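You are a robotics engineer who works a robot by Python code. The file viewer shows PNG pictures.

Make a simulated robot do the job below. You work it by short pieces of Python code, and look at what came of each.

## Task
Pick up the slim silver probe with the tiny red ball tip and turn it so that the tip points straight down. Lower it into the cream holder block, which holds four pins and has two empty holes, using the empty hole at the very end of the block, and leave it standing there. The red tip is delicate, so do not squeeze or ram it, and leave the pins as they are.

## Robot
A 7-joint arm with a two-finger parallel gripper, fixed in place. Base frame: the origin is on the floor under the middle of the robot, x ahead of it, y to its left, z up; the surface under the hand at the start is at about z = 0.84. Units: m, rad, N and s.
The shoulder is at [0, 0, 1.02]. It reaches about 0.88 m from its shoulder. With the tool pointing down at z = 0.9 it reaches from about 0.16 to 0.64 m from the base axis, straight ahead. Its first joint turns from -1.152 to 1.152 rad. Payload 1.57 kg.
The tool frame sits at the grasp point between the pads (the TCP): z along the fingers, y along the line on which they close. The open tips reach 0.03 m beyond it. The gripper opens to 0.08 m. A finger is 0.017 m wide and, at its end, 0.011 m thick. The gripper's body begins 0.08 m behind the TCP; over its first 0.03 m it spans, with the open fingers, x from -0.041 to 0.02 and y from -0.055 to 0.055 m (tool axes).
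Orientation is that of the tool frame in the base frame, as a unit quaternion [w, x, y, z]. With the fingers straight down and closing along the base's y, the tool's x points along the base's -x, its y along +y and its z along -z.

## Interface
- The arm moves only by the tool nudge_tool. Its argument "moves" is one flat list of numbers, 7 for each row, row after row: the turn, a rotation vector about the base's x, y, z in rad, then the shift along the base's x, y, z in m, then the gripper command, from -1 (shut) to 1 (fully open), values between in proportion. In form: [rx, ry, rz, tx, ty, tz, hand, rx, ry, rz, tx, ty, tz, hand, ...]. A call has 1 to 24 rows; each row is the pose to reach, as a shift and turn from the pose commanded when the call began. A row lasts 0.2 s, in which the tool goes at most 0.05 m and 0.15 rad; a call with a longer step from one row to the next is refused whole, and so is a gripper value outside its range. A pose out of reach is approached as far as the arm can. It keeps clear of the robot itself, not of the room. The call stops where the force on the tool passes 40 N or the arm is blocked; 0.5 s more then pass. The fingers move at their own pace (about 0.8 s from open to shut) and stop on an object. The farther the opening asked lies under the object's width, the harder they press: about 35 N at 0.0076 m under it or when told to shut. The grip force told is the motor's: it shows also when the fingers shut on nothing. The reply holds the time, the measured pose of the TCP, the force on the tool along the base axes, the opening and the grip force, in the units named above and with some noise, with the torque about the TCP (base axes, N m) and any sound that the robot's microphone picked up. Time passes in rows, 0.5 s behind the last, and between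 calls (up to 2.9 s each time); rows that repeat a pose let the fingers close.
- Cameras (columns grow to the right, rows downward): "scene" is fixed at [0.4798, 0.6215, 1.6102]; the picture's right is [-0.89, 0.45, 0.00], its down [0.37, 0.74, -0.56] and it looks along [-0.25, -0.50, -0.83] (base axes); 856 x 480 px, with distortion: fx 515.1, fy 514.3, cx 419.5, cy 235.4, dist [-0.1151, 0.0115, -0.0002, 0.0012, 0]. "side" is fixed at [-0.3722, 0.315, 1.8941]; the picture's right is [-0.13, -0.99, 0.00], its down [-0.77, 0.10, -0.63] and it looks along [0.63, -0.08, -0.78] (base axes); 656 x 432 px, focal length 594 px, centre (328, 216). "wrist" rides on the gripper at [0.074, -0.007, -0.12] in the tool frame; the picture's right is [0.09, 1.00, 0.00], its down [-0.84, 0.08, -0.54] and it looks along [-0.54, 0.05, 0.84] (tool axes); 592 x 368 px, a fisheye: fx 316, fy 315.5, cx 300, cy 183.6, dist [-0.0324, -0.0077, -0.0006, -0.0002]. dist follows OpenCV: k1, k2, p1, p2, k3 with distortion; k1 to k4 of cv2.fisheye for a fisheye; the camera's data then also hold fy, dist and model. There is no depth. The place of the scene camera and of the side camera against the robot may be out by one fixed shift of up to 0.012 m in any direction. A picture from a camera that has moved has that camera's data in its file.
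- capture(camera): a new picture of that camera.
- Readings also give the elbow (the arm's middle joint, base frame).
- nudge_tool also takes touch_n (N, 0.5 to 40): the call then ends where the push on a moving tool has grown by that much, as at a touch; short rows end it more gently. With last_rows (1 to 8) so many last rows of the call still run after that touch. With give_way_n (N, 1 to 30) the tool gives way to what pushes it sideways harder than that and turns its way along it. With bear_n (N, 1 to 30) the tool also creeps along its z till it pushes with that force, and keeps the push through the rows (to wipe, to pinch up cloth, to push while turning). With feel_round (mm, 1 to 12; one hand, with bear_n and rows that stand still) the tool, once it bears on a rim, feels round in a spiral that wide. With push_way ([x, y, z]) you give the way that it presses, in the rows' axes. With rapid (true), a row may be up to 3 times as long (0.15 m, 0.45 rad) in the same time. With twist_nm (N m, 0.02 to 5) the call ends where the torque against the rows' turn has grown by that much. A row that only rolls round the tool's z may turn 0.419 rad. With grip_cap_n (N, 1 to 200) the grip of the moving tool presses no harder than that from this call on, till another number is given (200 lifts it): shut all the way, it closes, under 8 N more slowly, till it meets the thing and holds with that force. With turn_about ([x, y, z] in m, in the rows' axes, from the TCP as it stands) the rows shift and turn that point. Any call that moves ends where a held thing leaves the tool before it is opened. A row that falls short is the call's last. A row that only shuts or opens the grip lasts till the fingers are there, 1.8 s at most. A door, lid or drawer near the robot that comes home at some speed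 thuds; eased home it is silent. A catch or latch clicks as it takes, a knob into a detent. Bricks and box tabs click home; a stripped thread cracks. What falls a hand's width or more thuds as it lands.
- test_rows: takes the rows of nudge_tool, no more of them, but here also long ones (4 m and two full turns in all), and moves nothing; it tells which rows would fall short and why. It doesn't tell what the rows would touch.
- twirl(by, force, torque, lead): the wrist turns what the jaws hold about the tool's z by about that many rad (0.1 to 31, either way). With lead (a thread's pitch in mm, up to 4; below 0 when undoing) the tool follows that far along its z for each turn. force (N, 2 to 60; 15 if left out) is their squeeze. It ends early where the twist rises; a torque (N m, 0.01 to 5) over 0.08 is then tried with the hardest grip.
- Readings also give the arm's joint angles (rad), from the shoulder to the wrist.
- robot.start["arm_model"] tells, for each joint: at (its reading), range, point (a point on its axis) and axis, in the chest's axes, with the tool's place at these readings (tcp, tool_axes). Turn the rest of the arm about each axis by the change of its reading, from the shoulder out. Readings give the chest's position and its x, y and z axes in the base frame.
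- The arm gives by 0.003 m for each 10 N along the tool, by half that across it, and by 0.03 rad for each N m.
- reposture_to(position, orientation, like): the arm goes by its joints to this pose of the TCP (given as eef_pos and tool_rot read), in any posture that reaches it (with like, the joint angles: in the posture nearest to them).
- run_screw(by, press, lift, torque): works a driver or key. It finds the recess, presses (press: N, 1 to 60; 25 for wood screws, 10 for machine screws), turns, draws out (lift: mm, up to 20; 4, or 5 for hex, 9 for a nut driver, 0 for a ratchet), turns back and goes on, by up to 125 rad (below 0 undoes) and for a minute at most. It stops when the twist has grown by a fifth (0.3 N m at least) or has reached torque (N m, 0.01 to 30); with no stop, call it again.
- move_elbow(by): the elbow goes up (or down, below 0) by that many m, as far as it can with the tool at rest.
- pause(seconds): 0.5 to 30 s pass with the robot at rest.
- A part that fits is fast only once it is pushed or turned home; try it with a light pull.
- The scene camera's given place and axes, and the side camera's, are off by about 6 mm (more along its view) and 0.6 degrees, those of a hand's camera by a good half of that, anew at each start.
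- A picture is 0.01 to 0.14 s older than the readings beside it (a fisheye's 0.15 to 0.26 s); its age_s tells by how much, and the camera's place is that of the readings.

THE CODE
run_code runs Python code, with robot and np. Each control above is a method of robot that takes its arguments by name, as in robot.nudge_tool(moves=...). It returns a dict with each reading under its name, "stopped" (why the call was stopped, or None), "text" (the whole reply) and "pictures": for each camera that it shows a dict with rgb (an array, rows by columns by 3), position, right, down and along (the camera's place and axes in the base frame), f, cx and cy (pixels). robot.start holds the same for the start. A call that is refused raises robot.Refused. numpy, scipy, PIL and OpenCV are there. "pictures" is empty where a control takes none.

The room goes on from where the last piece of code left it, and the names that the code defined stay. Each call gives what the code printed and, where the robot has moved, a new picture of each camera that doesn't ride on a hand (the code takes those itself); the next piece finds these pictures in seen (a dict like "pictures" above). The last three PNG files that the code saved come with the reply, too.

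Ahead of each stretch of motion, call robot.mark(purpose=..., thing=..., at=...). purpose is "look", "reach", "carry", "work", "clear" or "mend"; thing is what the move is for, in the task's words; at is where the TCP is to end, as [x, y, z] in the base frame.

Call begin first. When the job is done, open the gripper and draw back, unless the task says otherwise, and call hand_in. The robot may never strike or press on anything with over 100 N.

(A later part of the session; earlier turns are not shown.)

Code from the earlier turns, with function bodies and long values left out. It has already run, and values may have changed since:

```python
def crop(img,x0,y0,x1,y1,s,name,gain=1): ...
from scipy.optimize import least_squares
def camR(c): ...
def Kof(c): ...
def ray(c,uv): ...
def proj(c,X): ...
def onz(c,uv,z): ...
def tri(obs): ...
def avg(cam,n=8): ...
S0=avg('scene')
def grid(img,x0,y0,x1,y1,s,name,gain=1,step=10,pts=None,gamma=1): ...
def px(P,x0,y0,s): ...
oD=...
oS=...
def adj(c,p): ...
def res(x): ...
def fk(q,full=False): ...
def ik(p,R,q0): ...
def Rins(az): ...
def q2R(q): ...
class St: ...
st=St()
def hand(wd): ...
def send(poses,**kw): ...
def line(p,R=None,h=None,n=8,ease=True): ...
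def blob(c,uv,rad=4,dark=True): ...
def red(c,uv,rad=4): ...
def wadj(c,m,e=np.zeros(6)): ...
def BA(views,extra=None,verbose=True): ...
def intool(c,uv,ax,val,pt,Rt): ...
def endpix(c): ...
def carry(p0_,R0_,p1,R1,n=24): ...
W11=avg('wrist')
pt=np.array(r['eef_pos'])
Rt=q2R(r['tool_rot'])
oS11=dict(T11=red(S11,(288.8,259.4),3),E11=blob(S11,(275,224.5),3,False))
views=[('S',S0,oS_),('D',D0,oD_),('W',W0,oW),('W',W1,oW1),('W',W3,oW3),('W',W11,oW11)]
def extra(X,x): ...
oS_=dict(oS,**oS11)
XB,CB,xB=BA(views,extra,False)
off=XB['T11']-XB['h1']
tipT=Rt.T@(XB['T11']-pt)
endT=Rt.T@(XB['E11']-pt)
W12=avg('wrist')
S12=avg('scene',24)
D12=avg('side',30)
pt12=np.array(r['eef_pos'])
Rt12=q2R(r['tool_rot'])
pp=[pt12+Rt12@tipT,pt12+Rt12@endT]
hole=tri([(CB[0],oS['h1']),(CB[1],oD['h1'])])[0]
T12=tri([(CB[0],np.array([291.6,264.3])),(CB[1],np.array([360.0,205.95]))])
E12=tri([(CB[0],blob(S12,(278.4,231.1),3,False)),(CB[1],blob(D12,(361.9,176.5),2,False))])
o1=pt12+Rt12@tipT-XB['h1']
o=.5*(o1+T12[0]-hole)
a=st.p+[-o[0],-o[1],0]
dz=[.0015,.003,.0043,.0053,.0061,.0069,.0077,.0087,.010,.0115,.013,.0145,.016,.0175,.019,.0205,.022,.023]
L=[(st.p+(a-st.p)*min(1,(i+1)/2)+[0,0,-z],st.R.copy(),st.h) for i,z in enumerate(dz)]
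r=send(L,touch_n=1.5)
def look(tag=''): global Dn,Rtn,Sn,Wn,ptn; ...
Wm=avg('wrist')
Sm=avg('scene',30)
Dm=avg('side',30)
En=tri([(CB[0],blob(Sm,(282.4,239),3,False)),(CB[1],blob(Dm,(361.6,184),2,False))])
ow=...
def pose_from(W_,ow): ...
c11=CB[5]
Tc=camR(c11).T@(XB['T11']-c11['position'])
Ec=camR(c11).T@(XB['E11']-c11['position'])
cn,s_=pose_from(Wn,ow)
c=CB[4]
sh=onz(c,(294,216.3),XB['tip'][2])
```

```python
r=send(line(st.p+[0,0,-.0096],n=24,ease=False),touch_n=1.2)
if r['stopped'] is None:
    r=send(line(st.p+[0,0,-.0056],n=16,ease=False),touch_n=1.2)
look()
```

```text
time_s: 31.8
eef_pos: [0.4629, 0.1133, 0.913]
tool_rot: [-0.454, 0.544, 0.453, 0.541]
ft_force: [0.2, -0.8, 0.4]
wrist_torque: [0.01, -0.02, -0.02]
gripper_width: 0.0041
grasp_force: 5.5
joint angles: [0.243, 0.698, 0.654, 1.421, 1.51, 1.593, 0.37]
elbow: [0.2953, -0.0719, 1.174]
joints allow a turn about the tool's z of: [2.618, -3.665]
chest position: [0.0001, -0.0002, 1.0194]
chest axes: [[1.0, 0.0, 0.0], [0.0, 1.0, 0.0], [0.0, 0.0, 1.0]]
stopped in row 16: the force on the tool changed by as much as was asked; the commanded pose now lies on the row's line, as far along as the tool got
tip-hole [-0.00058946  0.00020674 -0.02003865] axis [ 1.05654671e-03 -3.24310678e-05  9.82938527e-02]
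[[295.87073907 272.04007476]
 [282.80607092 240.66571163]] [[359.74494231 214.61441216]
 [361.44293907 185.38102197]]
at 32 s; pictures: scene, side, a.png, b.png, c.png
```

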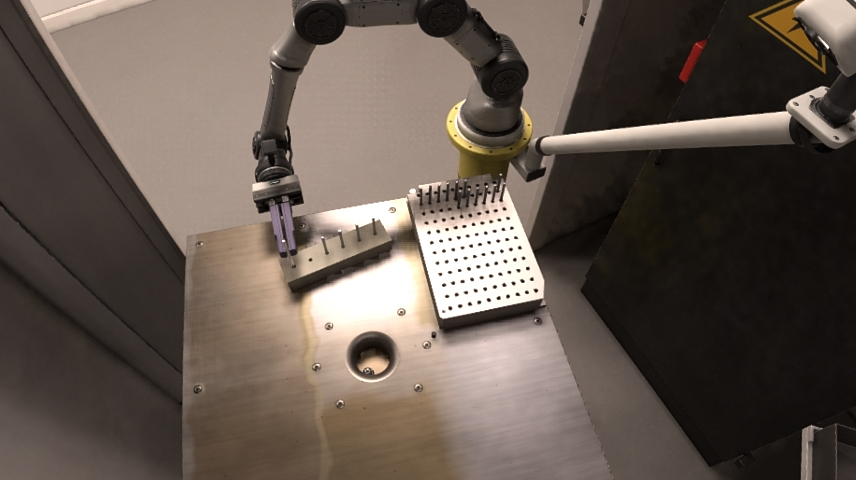

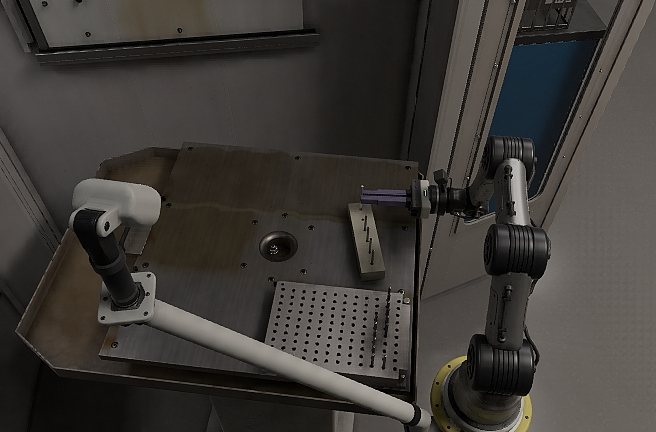

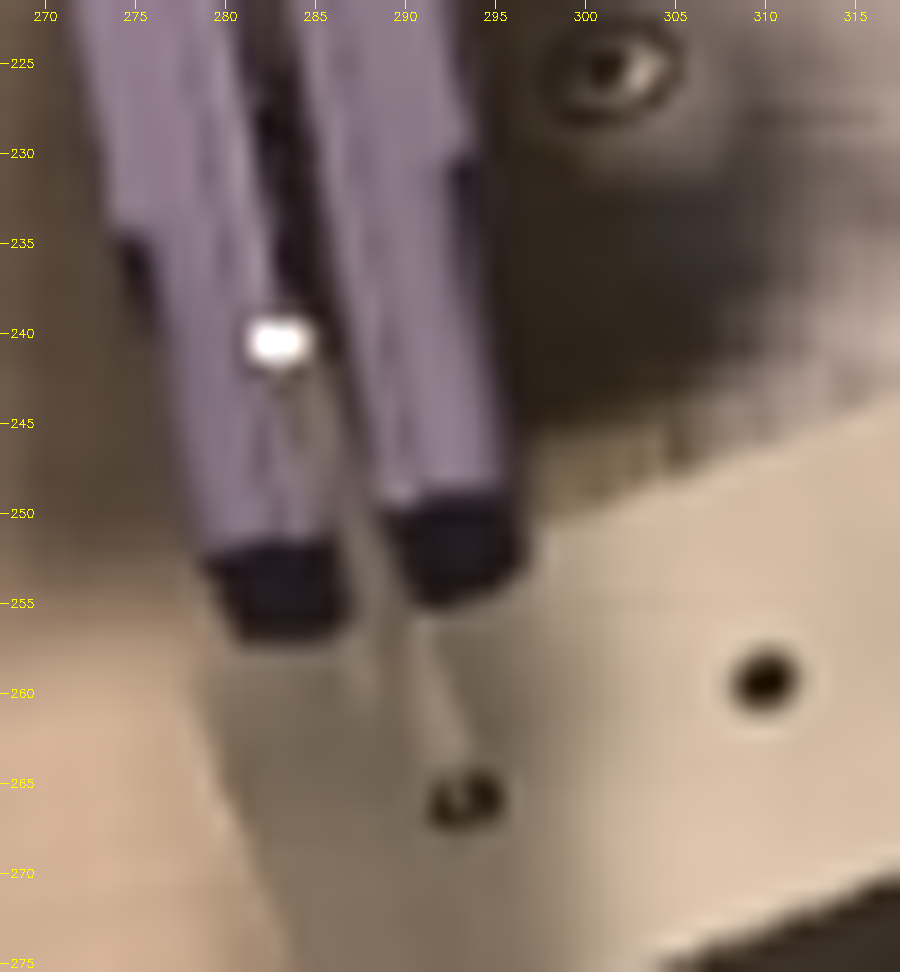

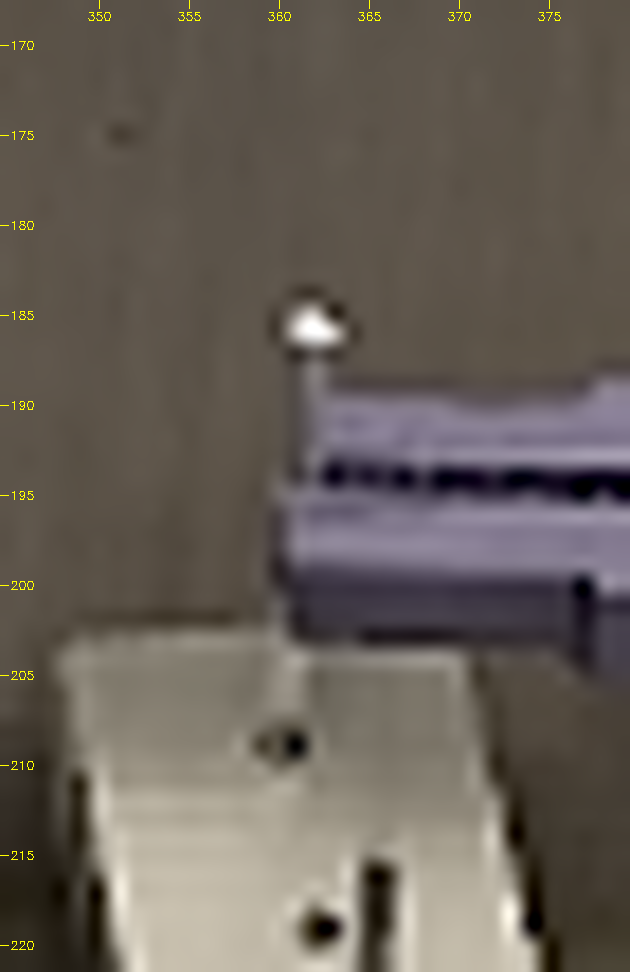

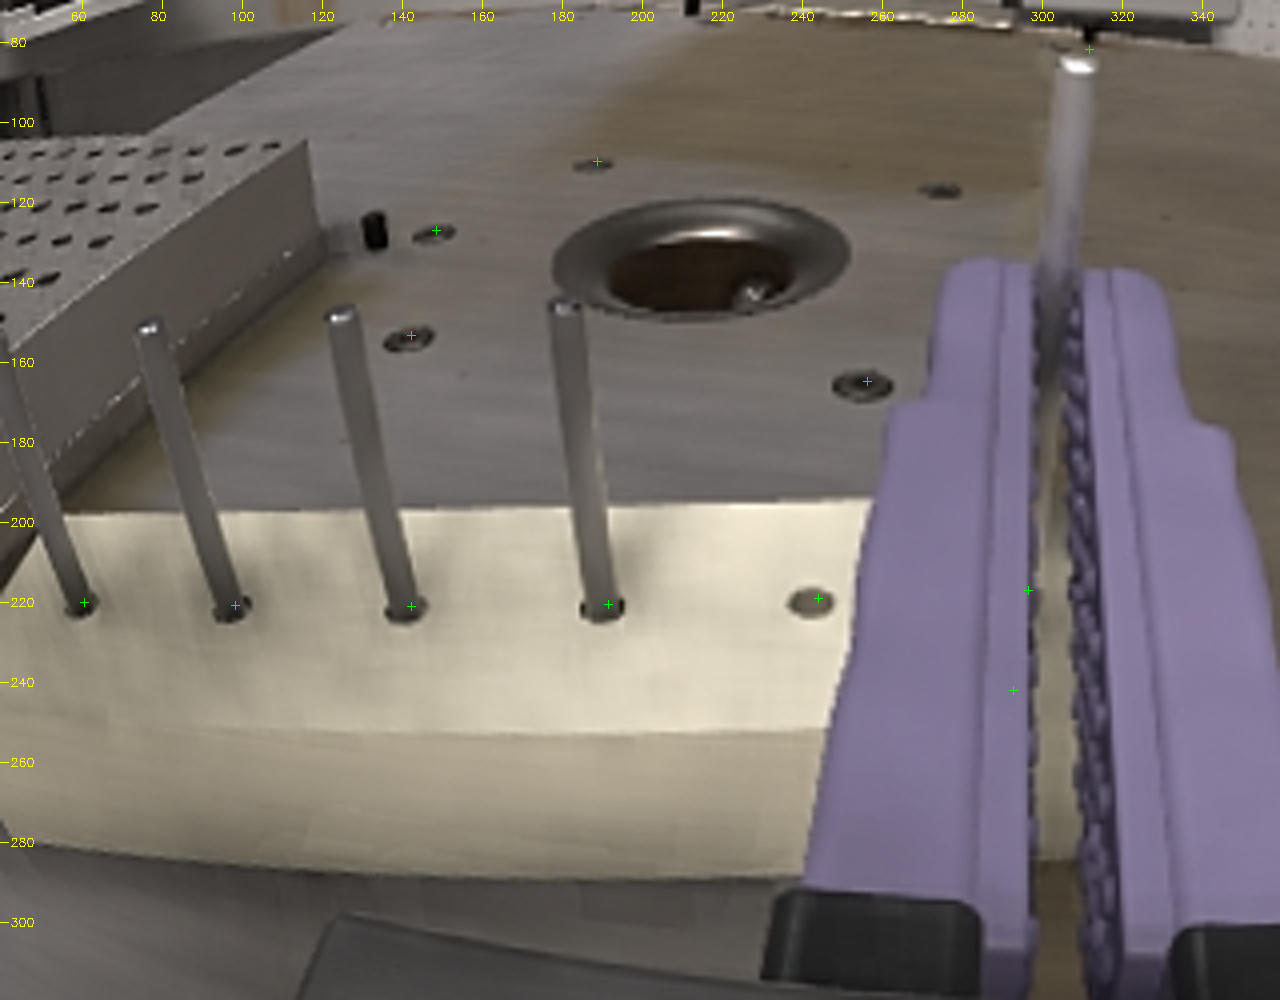

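```python
r=send(line(st.p+[0,0,-.004],n=20,ease=False),touch_n=2.0)
look()
```

```text
time_s: 33.2
eef_pos: [0.4631, 0.1137, 0.913]
tool_rot: [-0.454, 0.544, 0.453, 0.541]
ft_force: [-0.4, -0.9, 0.8]
wrist_torque: [-0.01, -0.03, 0.01]
gripper_width: 0.0041
grasp_force: 6.1
joint angles: [0.241, 0.698, 0.654, 1.421, 1.511, 1.592, 0.37]
elbow: [0.2969, -0.0726, 1.1764]
joints allow a turn about the tool's z of: [2.618, -3.665]
chest position: [0.0001, -0.0002, 1.0194]
chest axes: [[1.0, 0.0, 0.0], [0.0, 1.0, 0.0], [0.0, 0.0, 1.0]]
stopped in row 4: the force on the tool changed by as much as was asked; the commanded pose now lies on the row's line, as far along as the tool got
tip-hole [-0.00038946  0.00060674 -0.02003865] axis [ 1.05654671e-03 -3.24310678e-05  9.82938527e-02]
[[295.83765936 272.26589256]
 [282.76477956 240.90505149]] [[359.55793192 214.56441535]
 [361.24475277 185.33023187]]
at 33 s; pictures: scene, side, a.png, b.png, c.png
```

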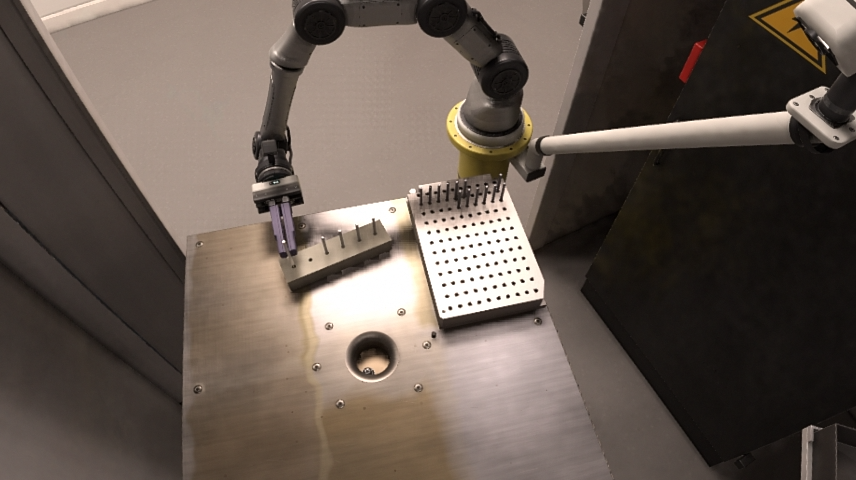

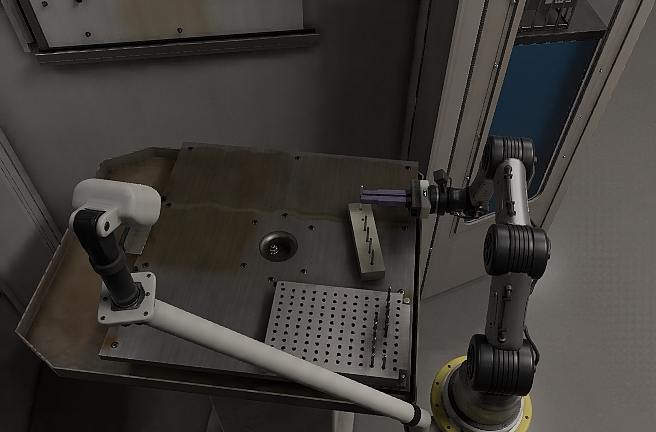

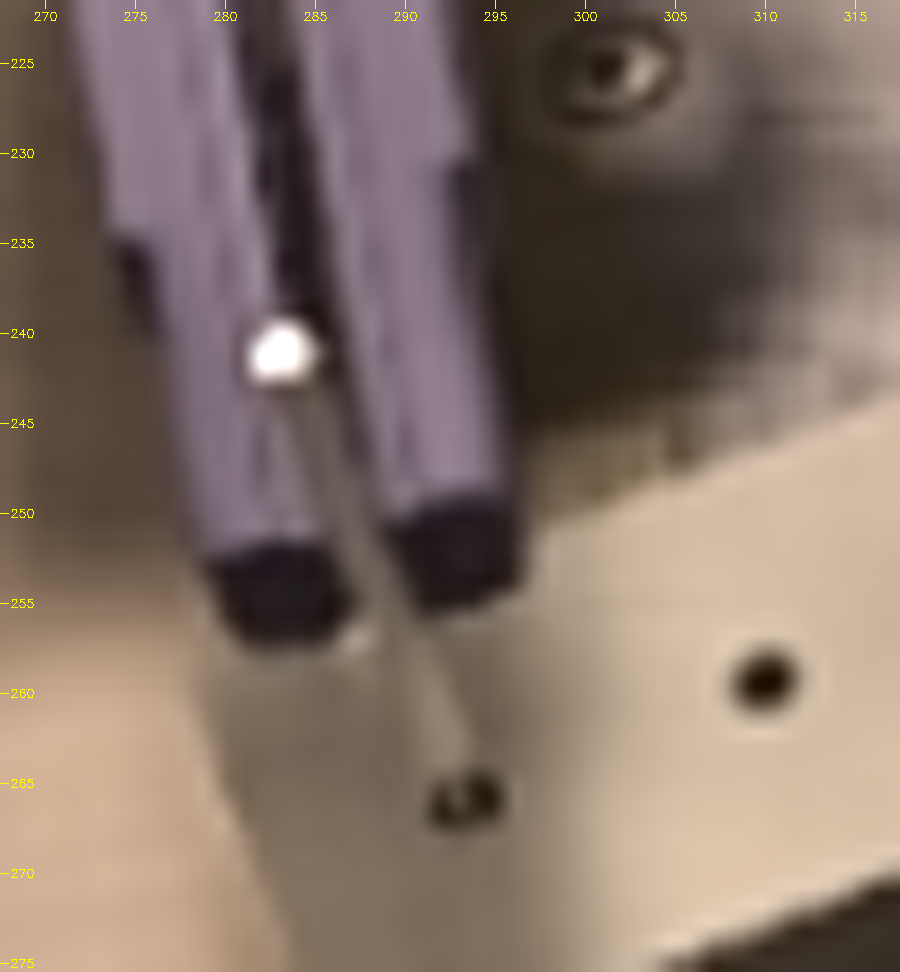

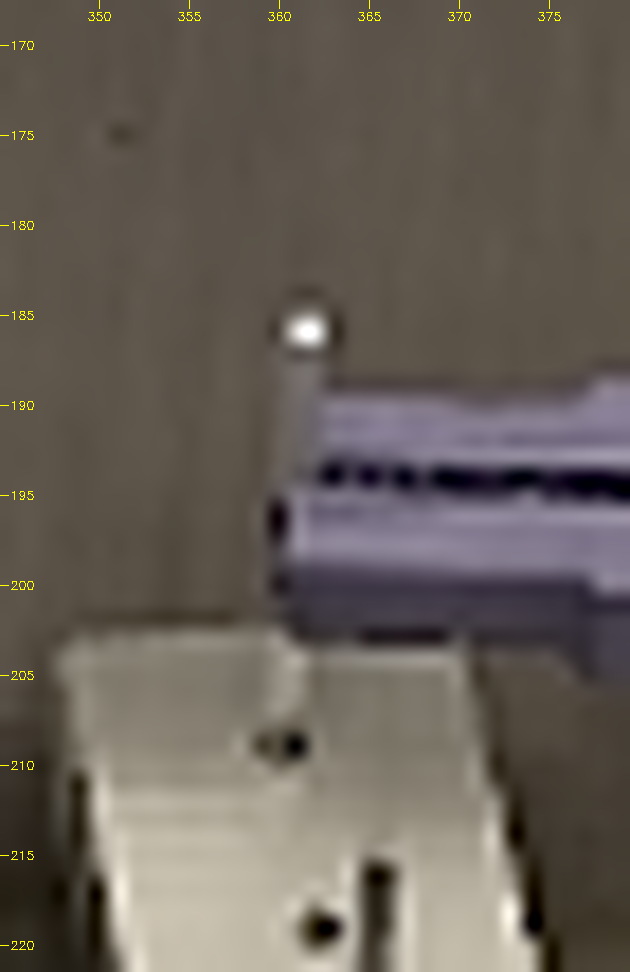

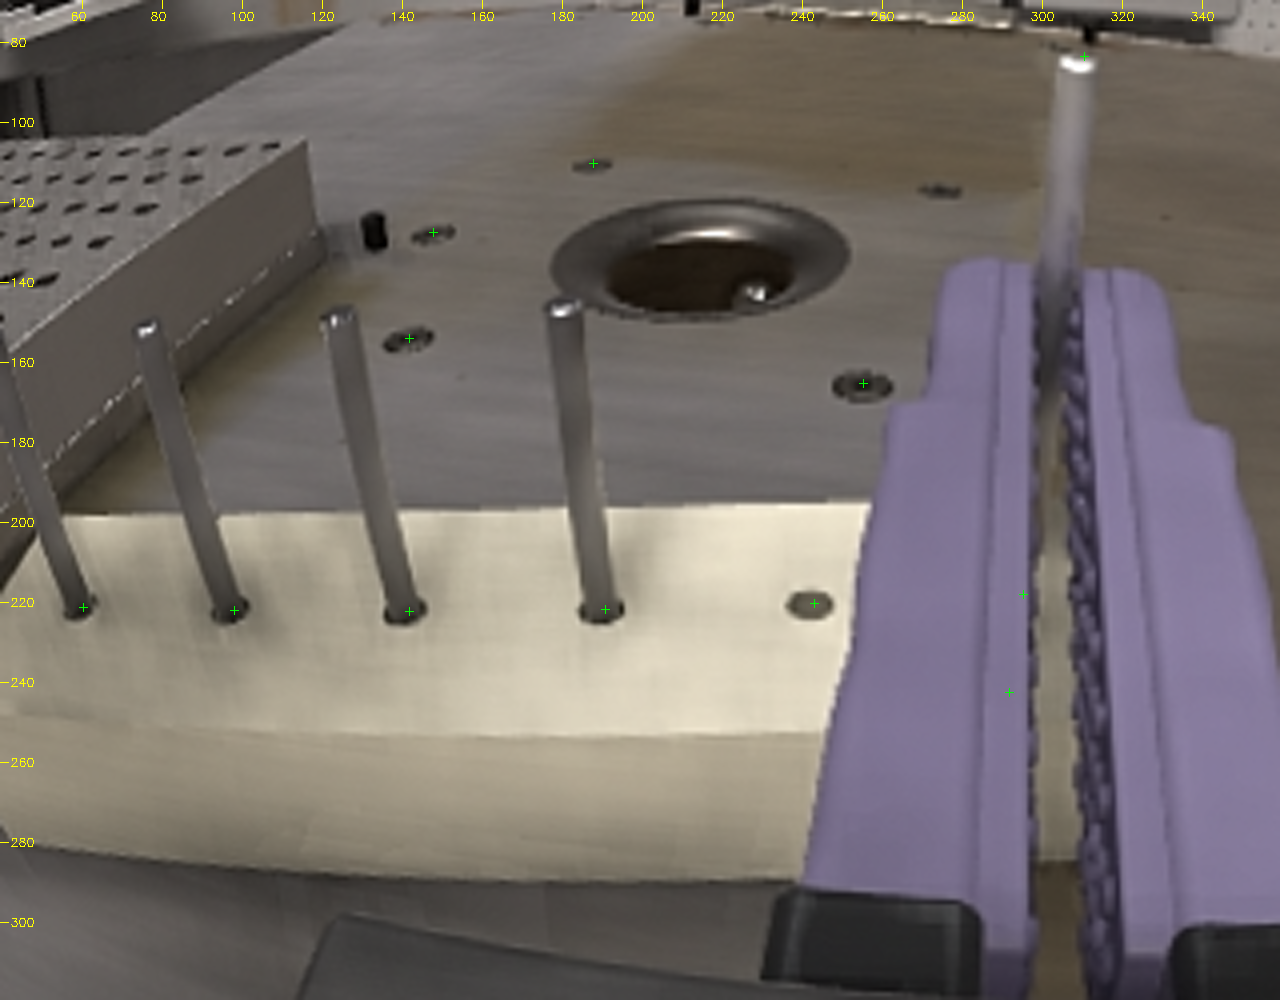

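```python
back=st.p-.07*st.R[:,2]+[0,0,.07]
robot.mark(purpose='clear',thing='silver probe',at=[float(x) for x in back])
r=send([(st.p.copy(),st.R.copy(),hand(w)) for w in (.008,.014,.024,.038)])
Wn=avg('wrist');Sn=avg('scene',16);Dn=avg('side',16)
grid(Sn['rgb'],255,205,345,290,10,'a.png')
grid(Dn['rgb'],335,165,405,240,11,'b.png',gain=1.5,gamma=.8)
grid(Wn['rgb'],40,50,420,320,3.2,'c.png',step=20,gain=1.3)
```

```text
time_s: 34.1
eef_pos: [0.4631, 0.1137, 0.9128]
tool_rot: [-0.455, 0.543, 0.454, 0.54]
ft_force: [0.4, -0.1, -0.8]
mean force: [-0.06, 0.14, -0.1]
wrist_torque: [-0.01, 0.01, 0.01]
gripper_width: 0.0375
grasp_force: 0.1
joint angles: [0.241, 0.698, 0.654, 1.421, 1.511, 1.592, 0.37]
elbow: [0.2969, -0.0726, 1.1764]
joints allow a turn about the tool's z of: [2.618, -3.665]
chest position: [0.0001, -0.0002, 1.0194]
chest axes: [[1.0, 0.0, 0.0], [0.0, 1.0, 0.0], [0.0, 0.0, 1.0]]
at 34 s; pictures: scene, side, a.png, b.png, c.png
```

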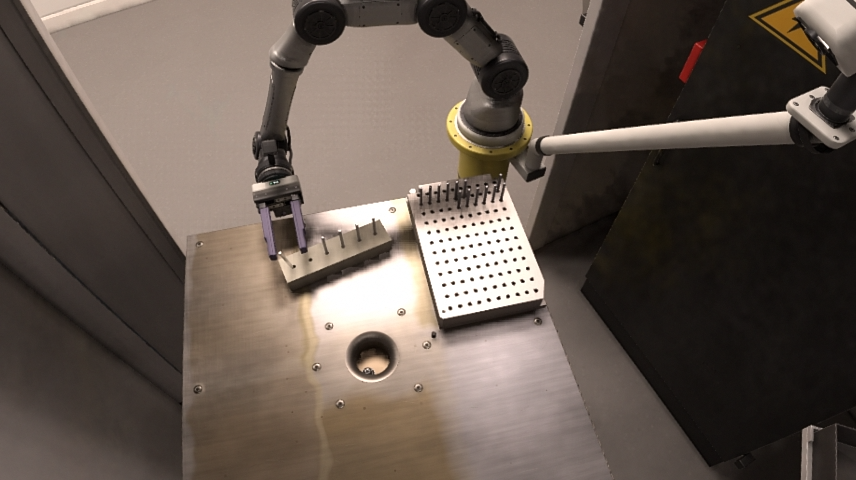

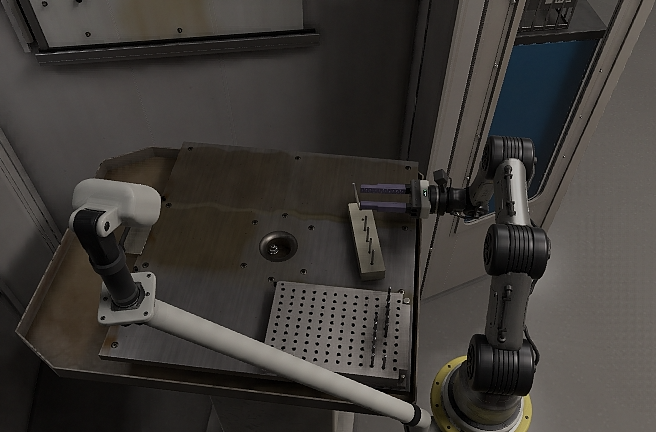

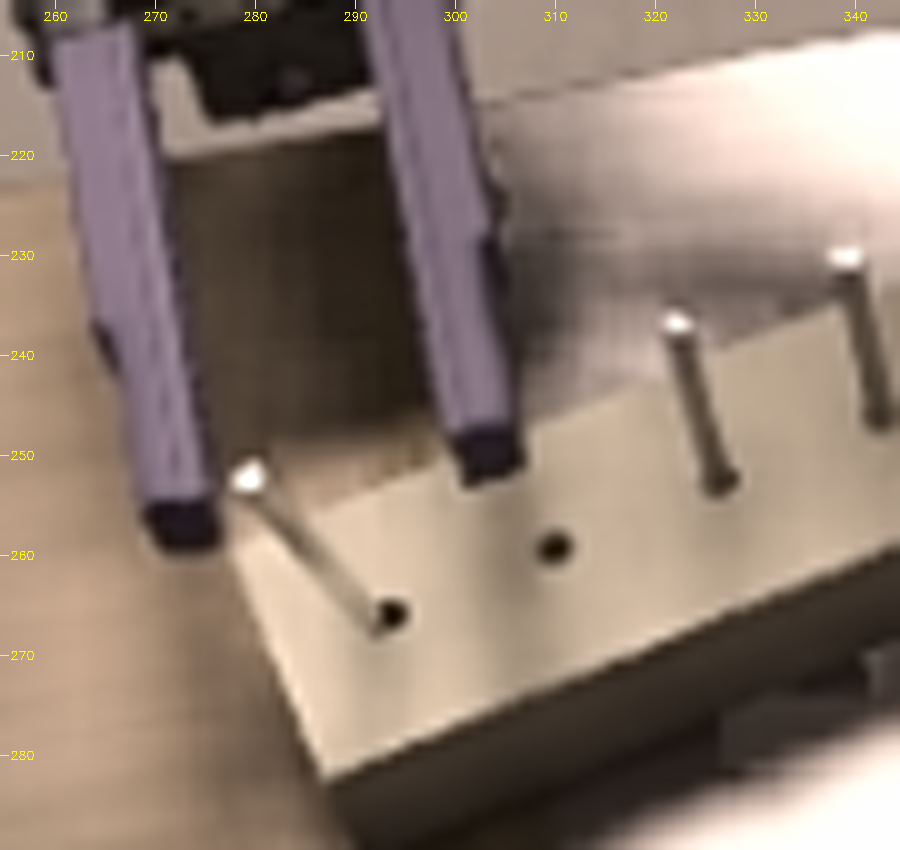

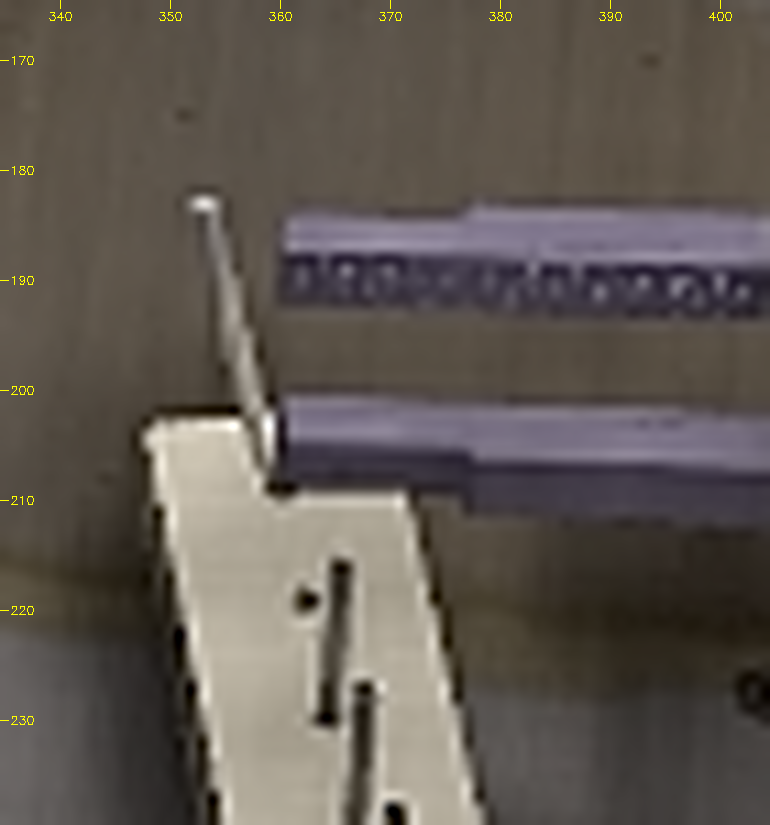

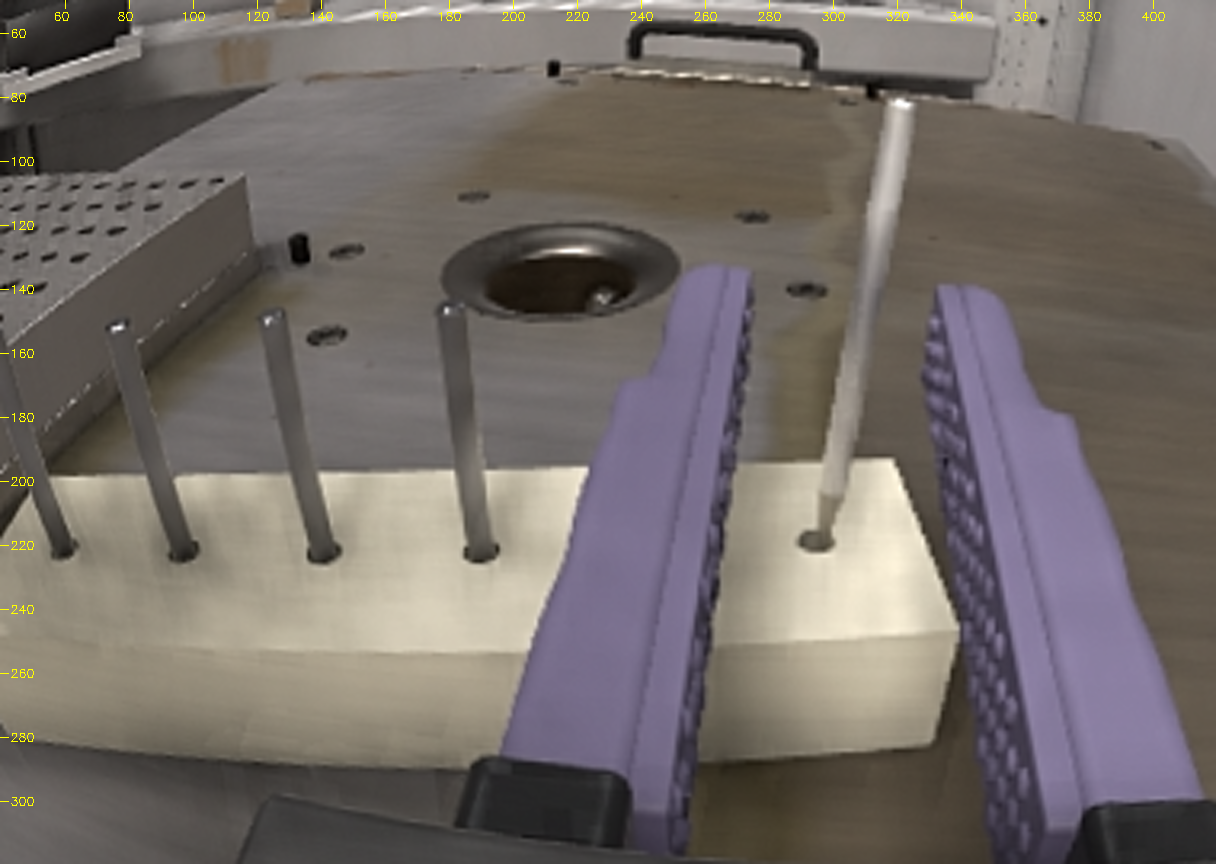

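```python
Ef=tri([(CB[0],blob(Sn,(279.4,252.2),3,False)),(CB[1],blob(Dn,(353,183),2,False))]);print(Ef[0]-hole,Ef[1])
print('distance top to hole mouth',np.linalg.norm(Ef[0]-hole))
grid(Wn['rgb'],270,175,330,235,16,'a.png',gain=1.2,step=5)
cw=wadj(Wn,xB[12:18])
for k,uv in dict(p1=(180,146),p2=(124.5,148.5),p3=(76.5,151.5)).items():
    d=ray(cw,uv);o=cw['position'];print(k,(o+d*(XB[k][1]-o[1])/d[1]-XB[k]).round(4))
for uv in ((289,218.7),(300,218.7)): print(onz(cw,uv,XB['h1'][2]))
```

```text
[0.01233102 0.01616545 0.07483053] [array([-0., -0.]), array([-0.,  0.])]
distance top to hole mouth 0.07754343479168084
p1 [-0.0008  0.      0.0472]
p2 [-0.0006  0.      0.0473]
p3 [-0.0006  0.      0.0473]
[0.4631949  0.13864423 0.87208081]
[0.46954404 0.13819324 0.87208081]
at 34 s; pictures: a.png
```

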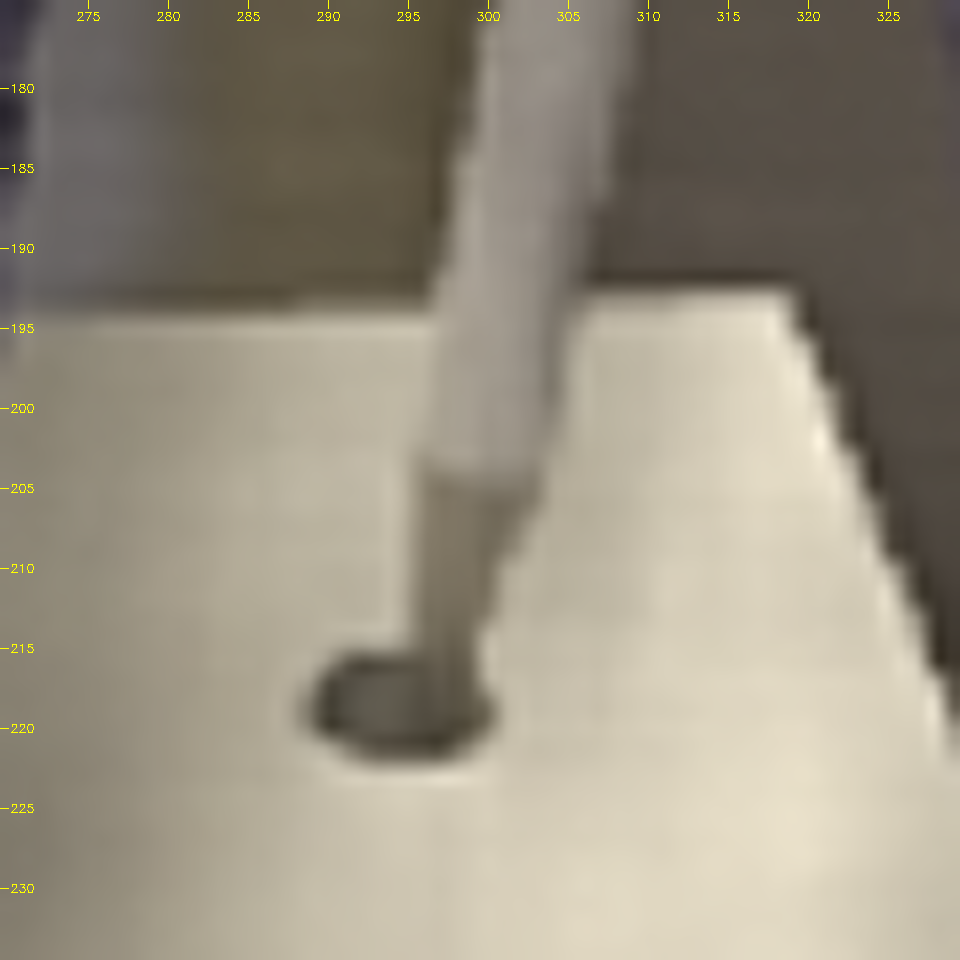

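```python
L=[];n=8
for i in range(1,n+1):
    t=i/n;t=t*t*(3-2*t)
    L.append((st.p-.07*(1-(1-t)**2)*st.R[:,2]+[0,0,.07*t*t],st.R.copy(),st.h if i<4 else min(1,st.h+(1-st.h)*(i-3)/3)))
r=send(L)
Wf=avg('wrist');Sf=avg('scene',16);Df=avg('side',16)
Ef2=tri([(CB[0],blob(Sf,(279.4,252.2),3,False)),(CB[1],blob(Df,(353,183),2,False))]);print(Ef2[0]-hole,Ef2[1])
im=np.concatenate([S0['rgb'][205:300,265:400],Sf['rgb'][205:300,265:400]],0)
grid(im,0,0,135,190,6,'a.png',step=500)
grid(Df['rgb'],335,165,405,290,8,'b.png',gain=1.5,gamma=.8)
grid(Wf['rgb'],80,90,420,330,3.5,'c.png',step=20,gain=1.3)
```

```text
time_s: 36.0
eef_pos: [0.4503, 0.0442, 0.9828]
tool_rot: [-0.45, 0.543, 0.456, 0.543]
ft_force: [-0.1, -0.2, -0.5]
wrist_torque: [0.01, 0.01, 0.0]
gripper_width: 0.0797
grasp_force: 0.1
joint angles: [0.398, 0.564, 0.595, 1.475, 1.377, 1.672, 0.494]
elbow: [0.2567, -0.1072, 1.2207]
joints allow a turn about the tool's z of: [2.443, -3.665]
chest position: [0.0001, -0.0002, 1.0194]
chest axes: [[1.0, 0.0, 0.0], [0.0, 1.0, 0.0], [0.0, 0.0, 1.0]]
[0.01220042 0.0156995  0.07424251] [array([0.1, 0.1]), array([ 0., -0.])]
at 36 s; pictures: scene, side, a.png, b.png, c.png
```

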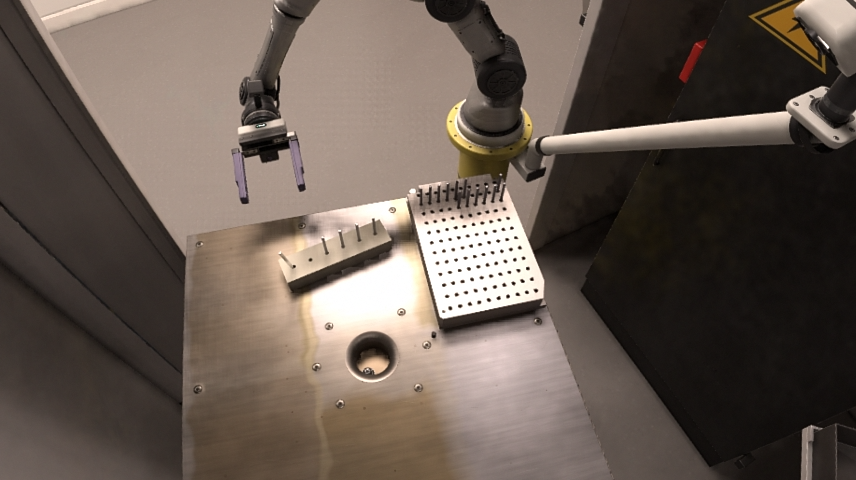

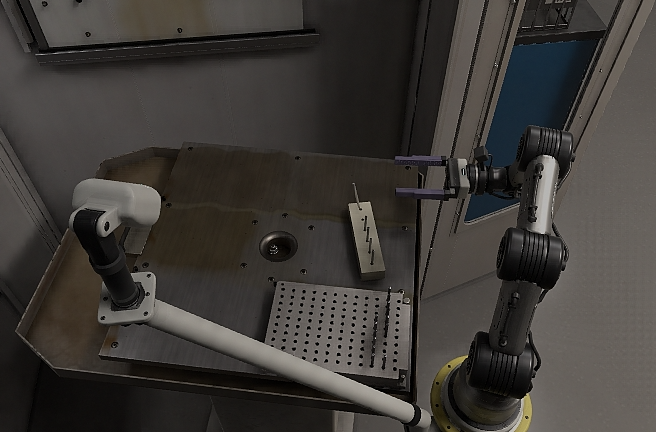

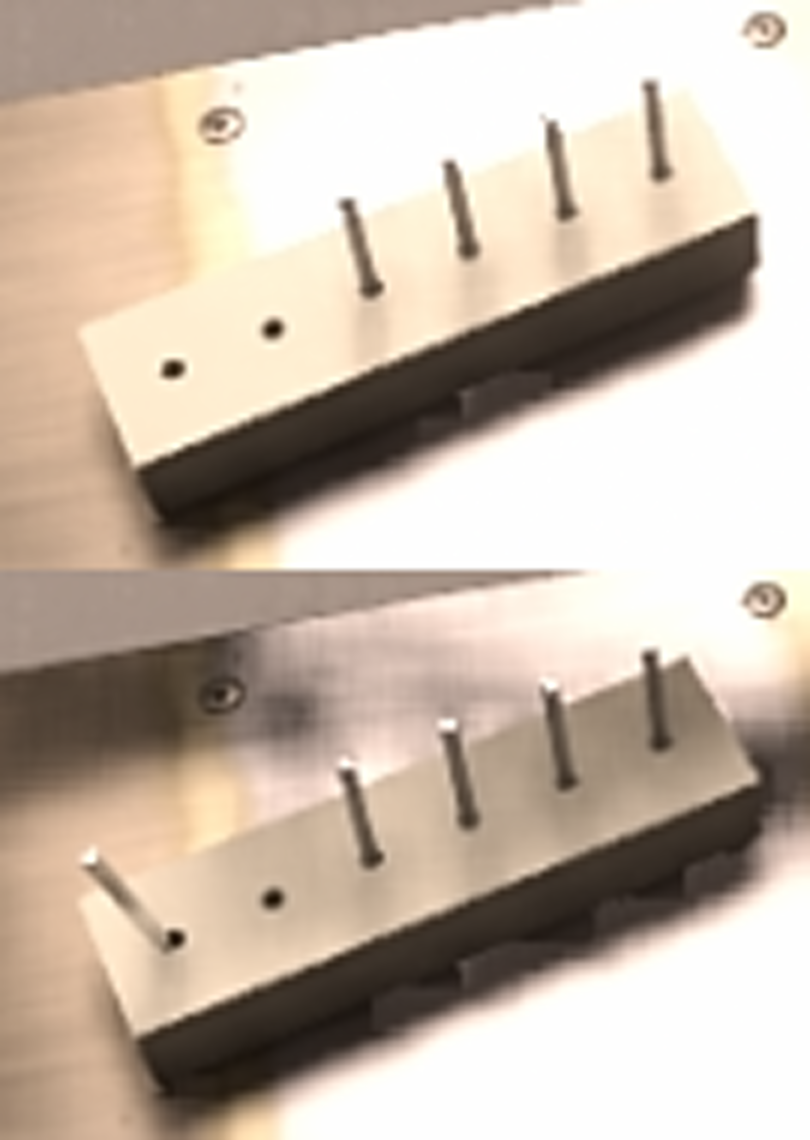

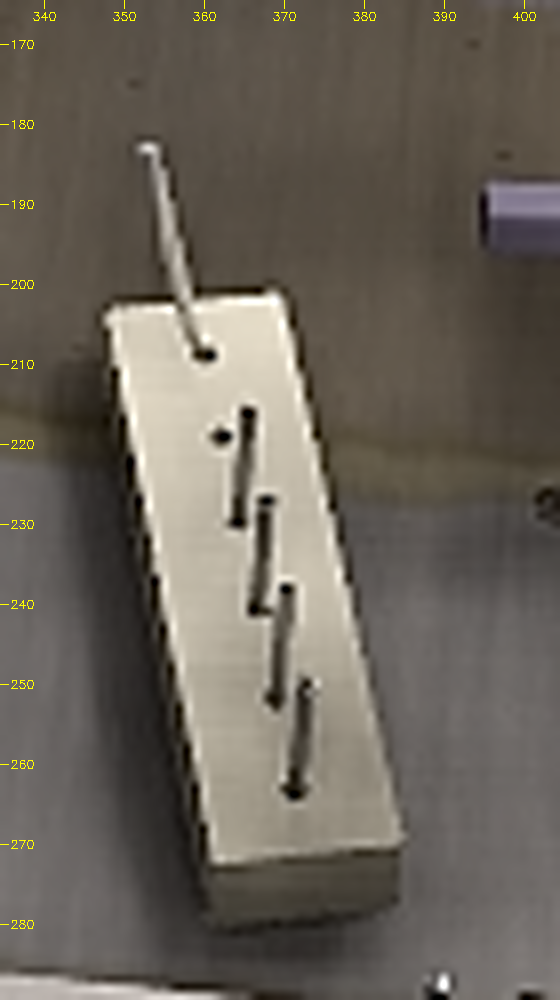

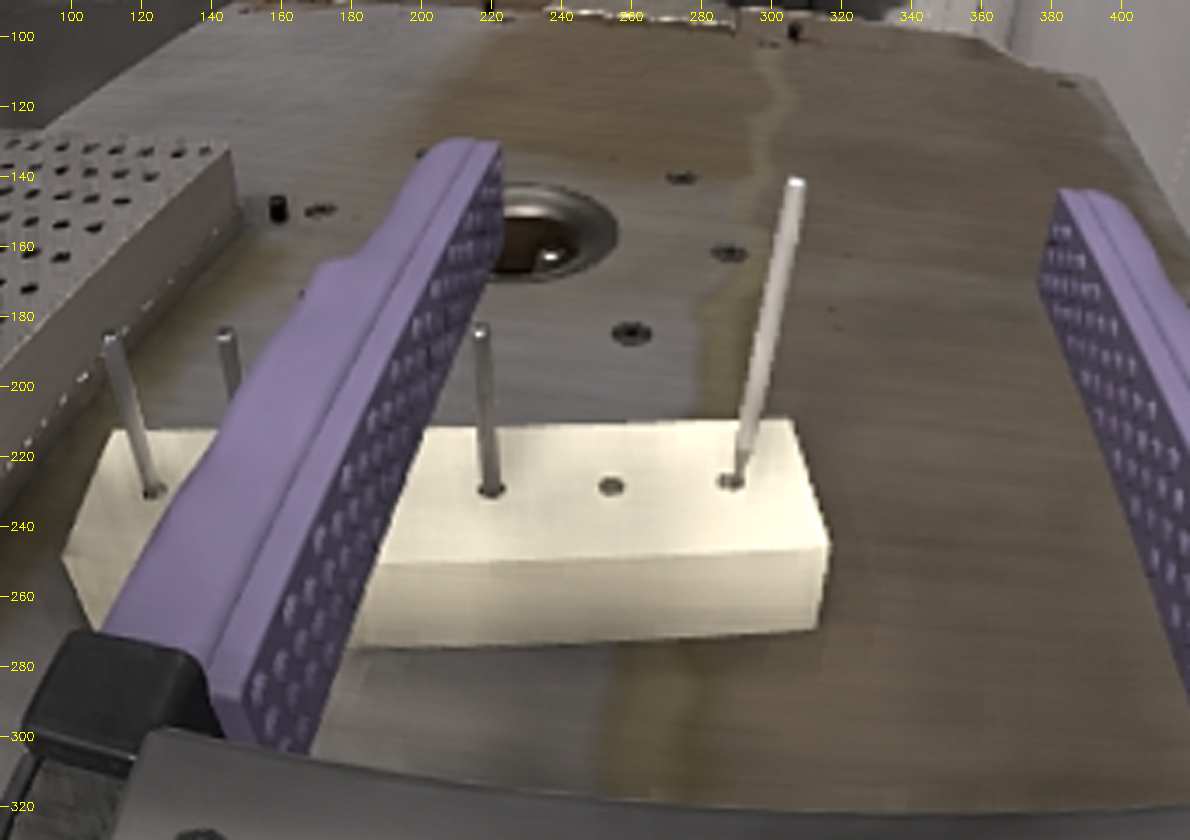

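Request:
hand_in()

```text
Handed in.
```

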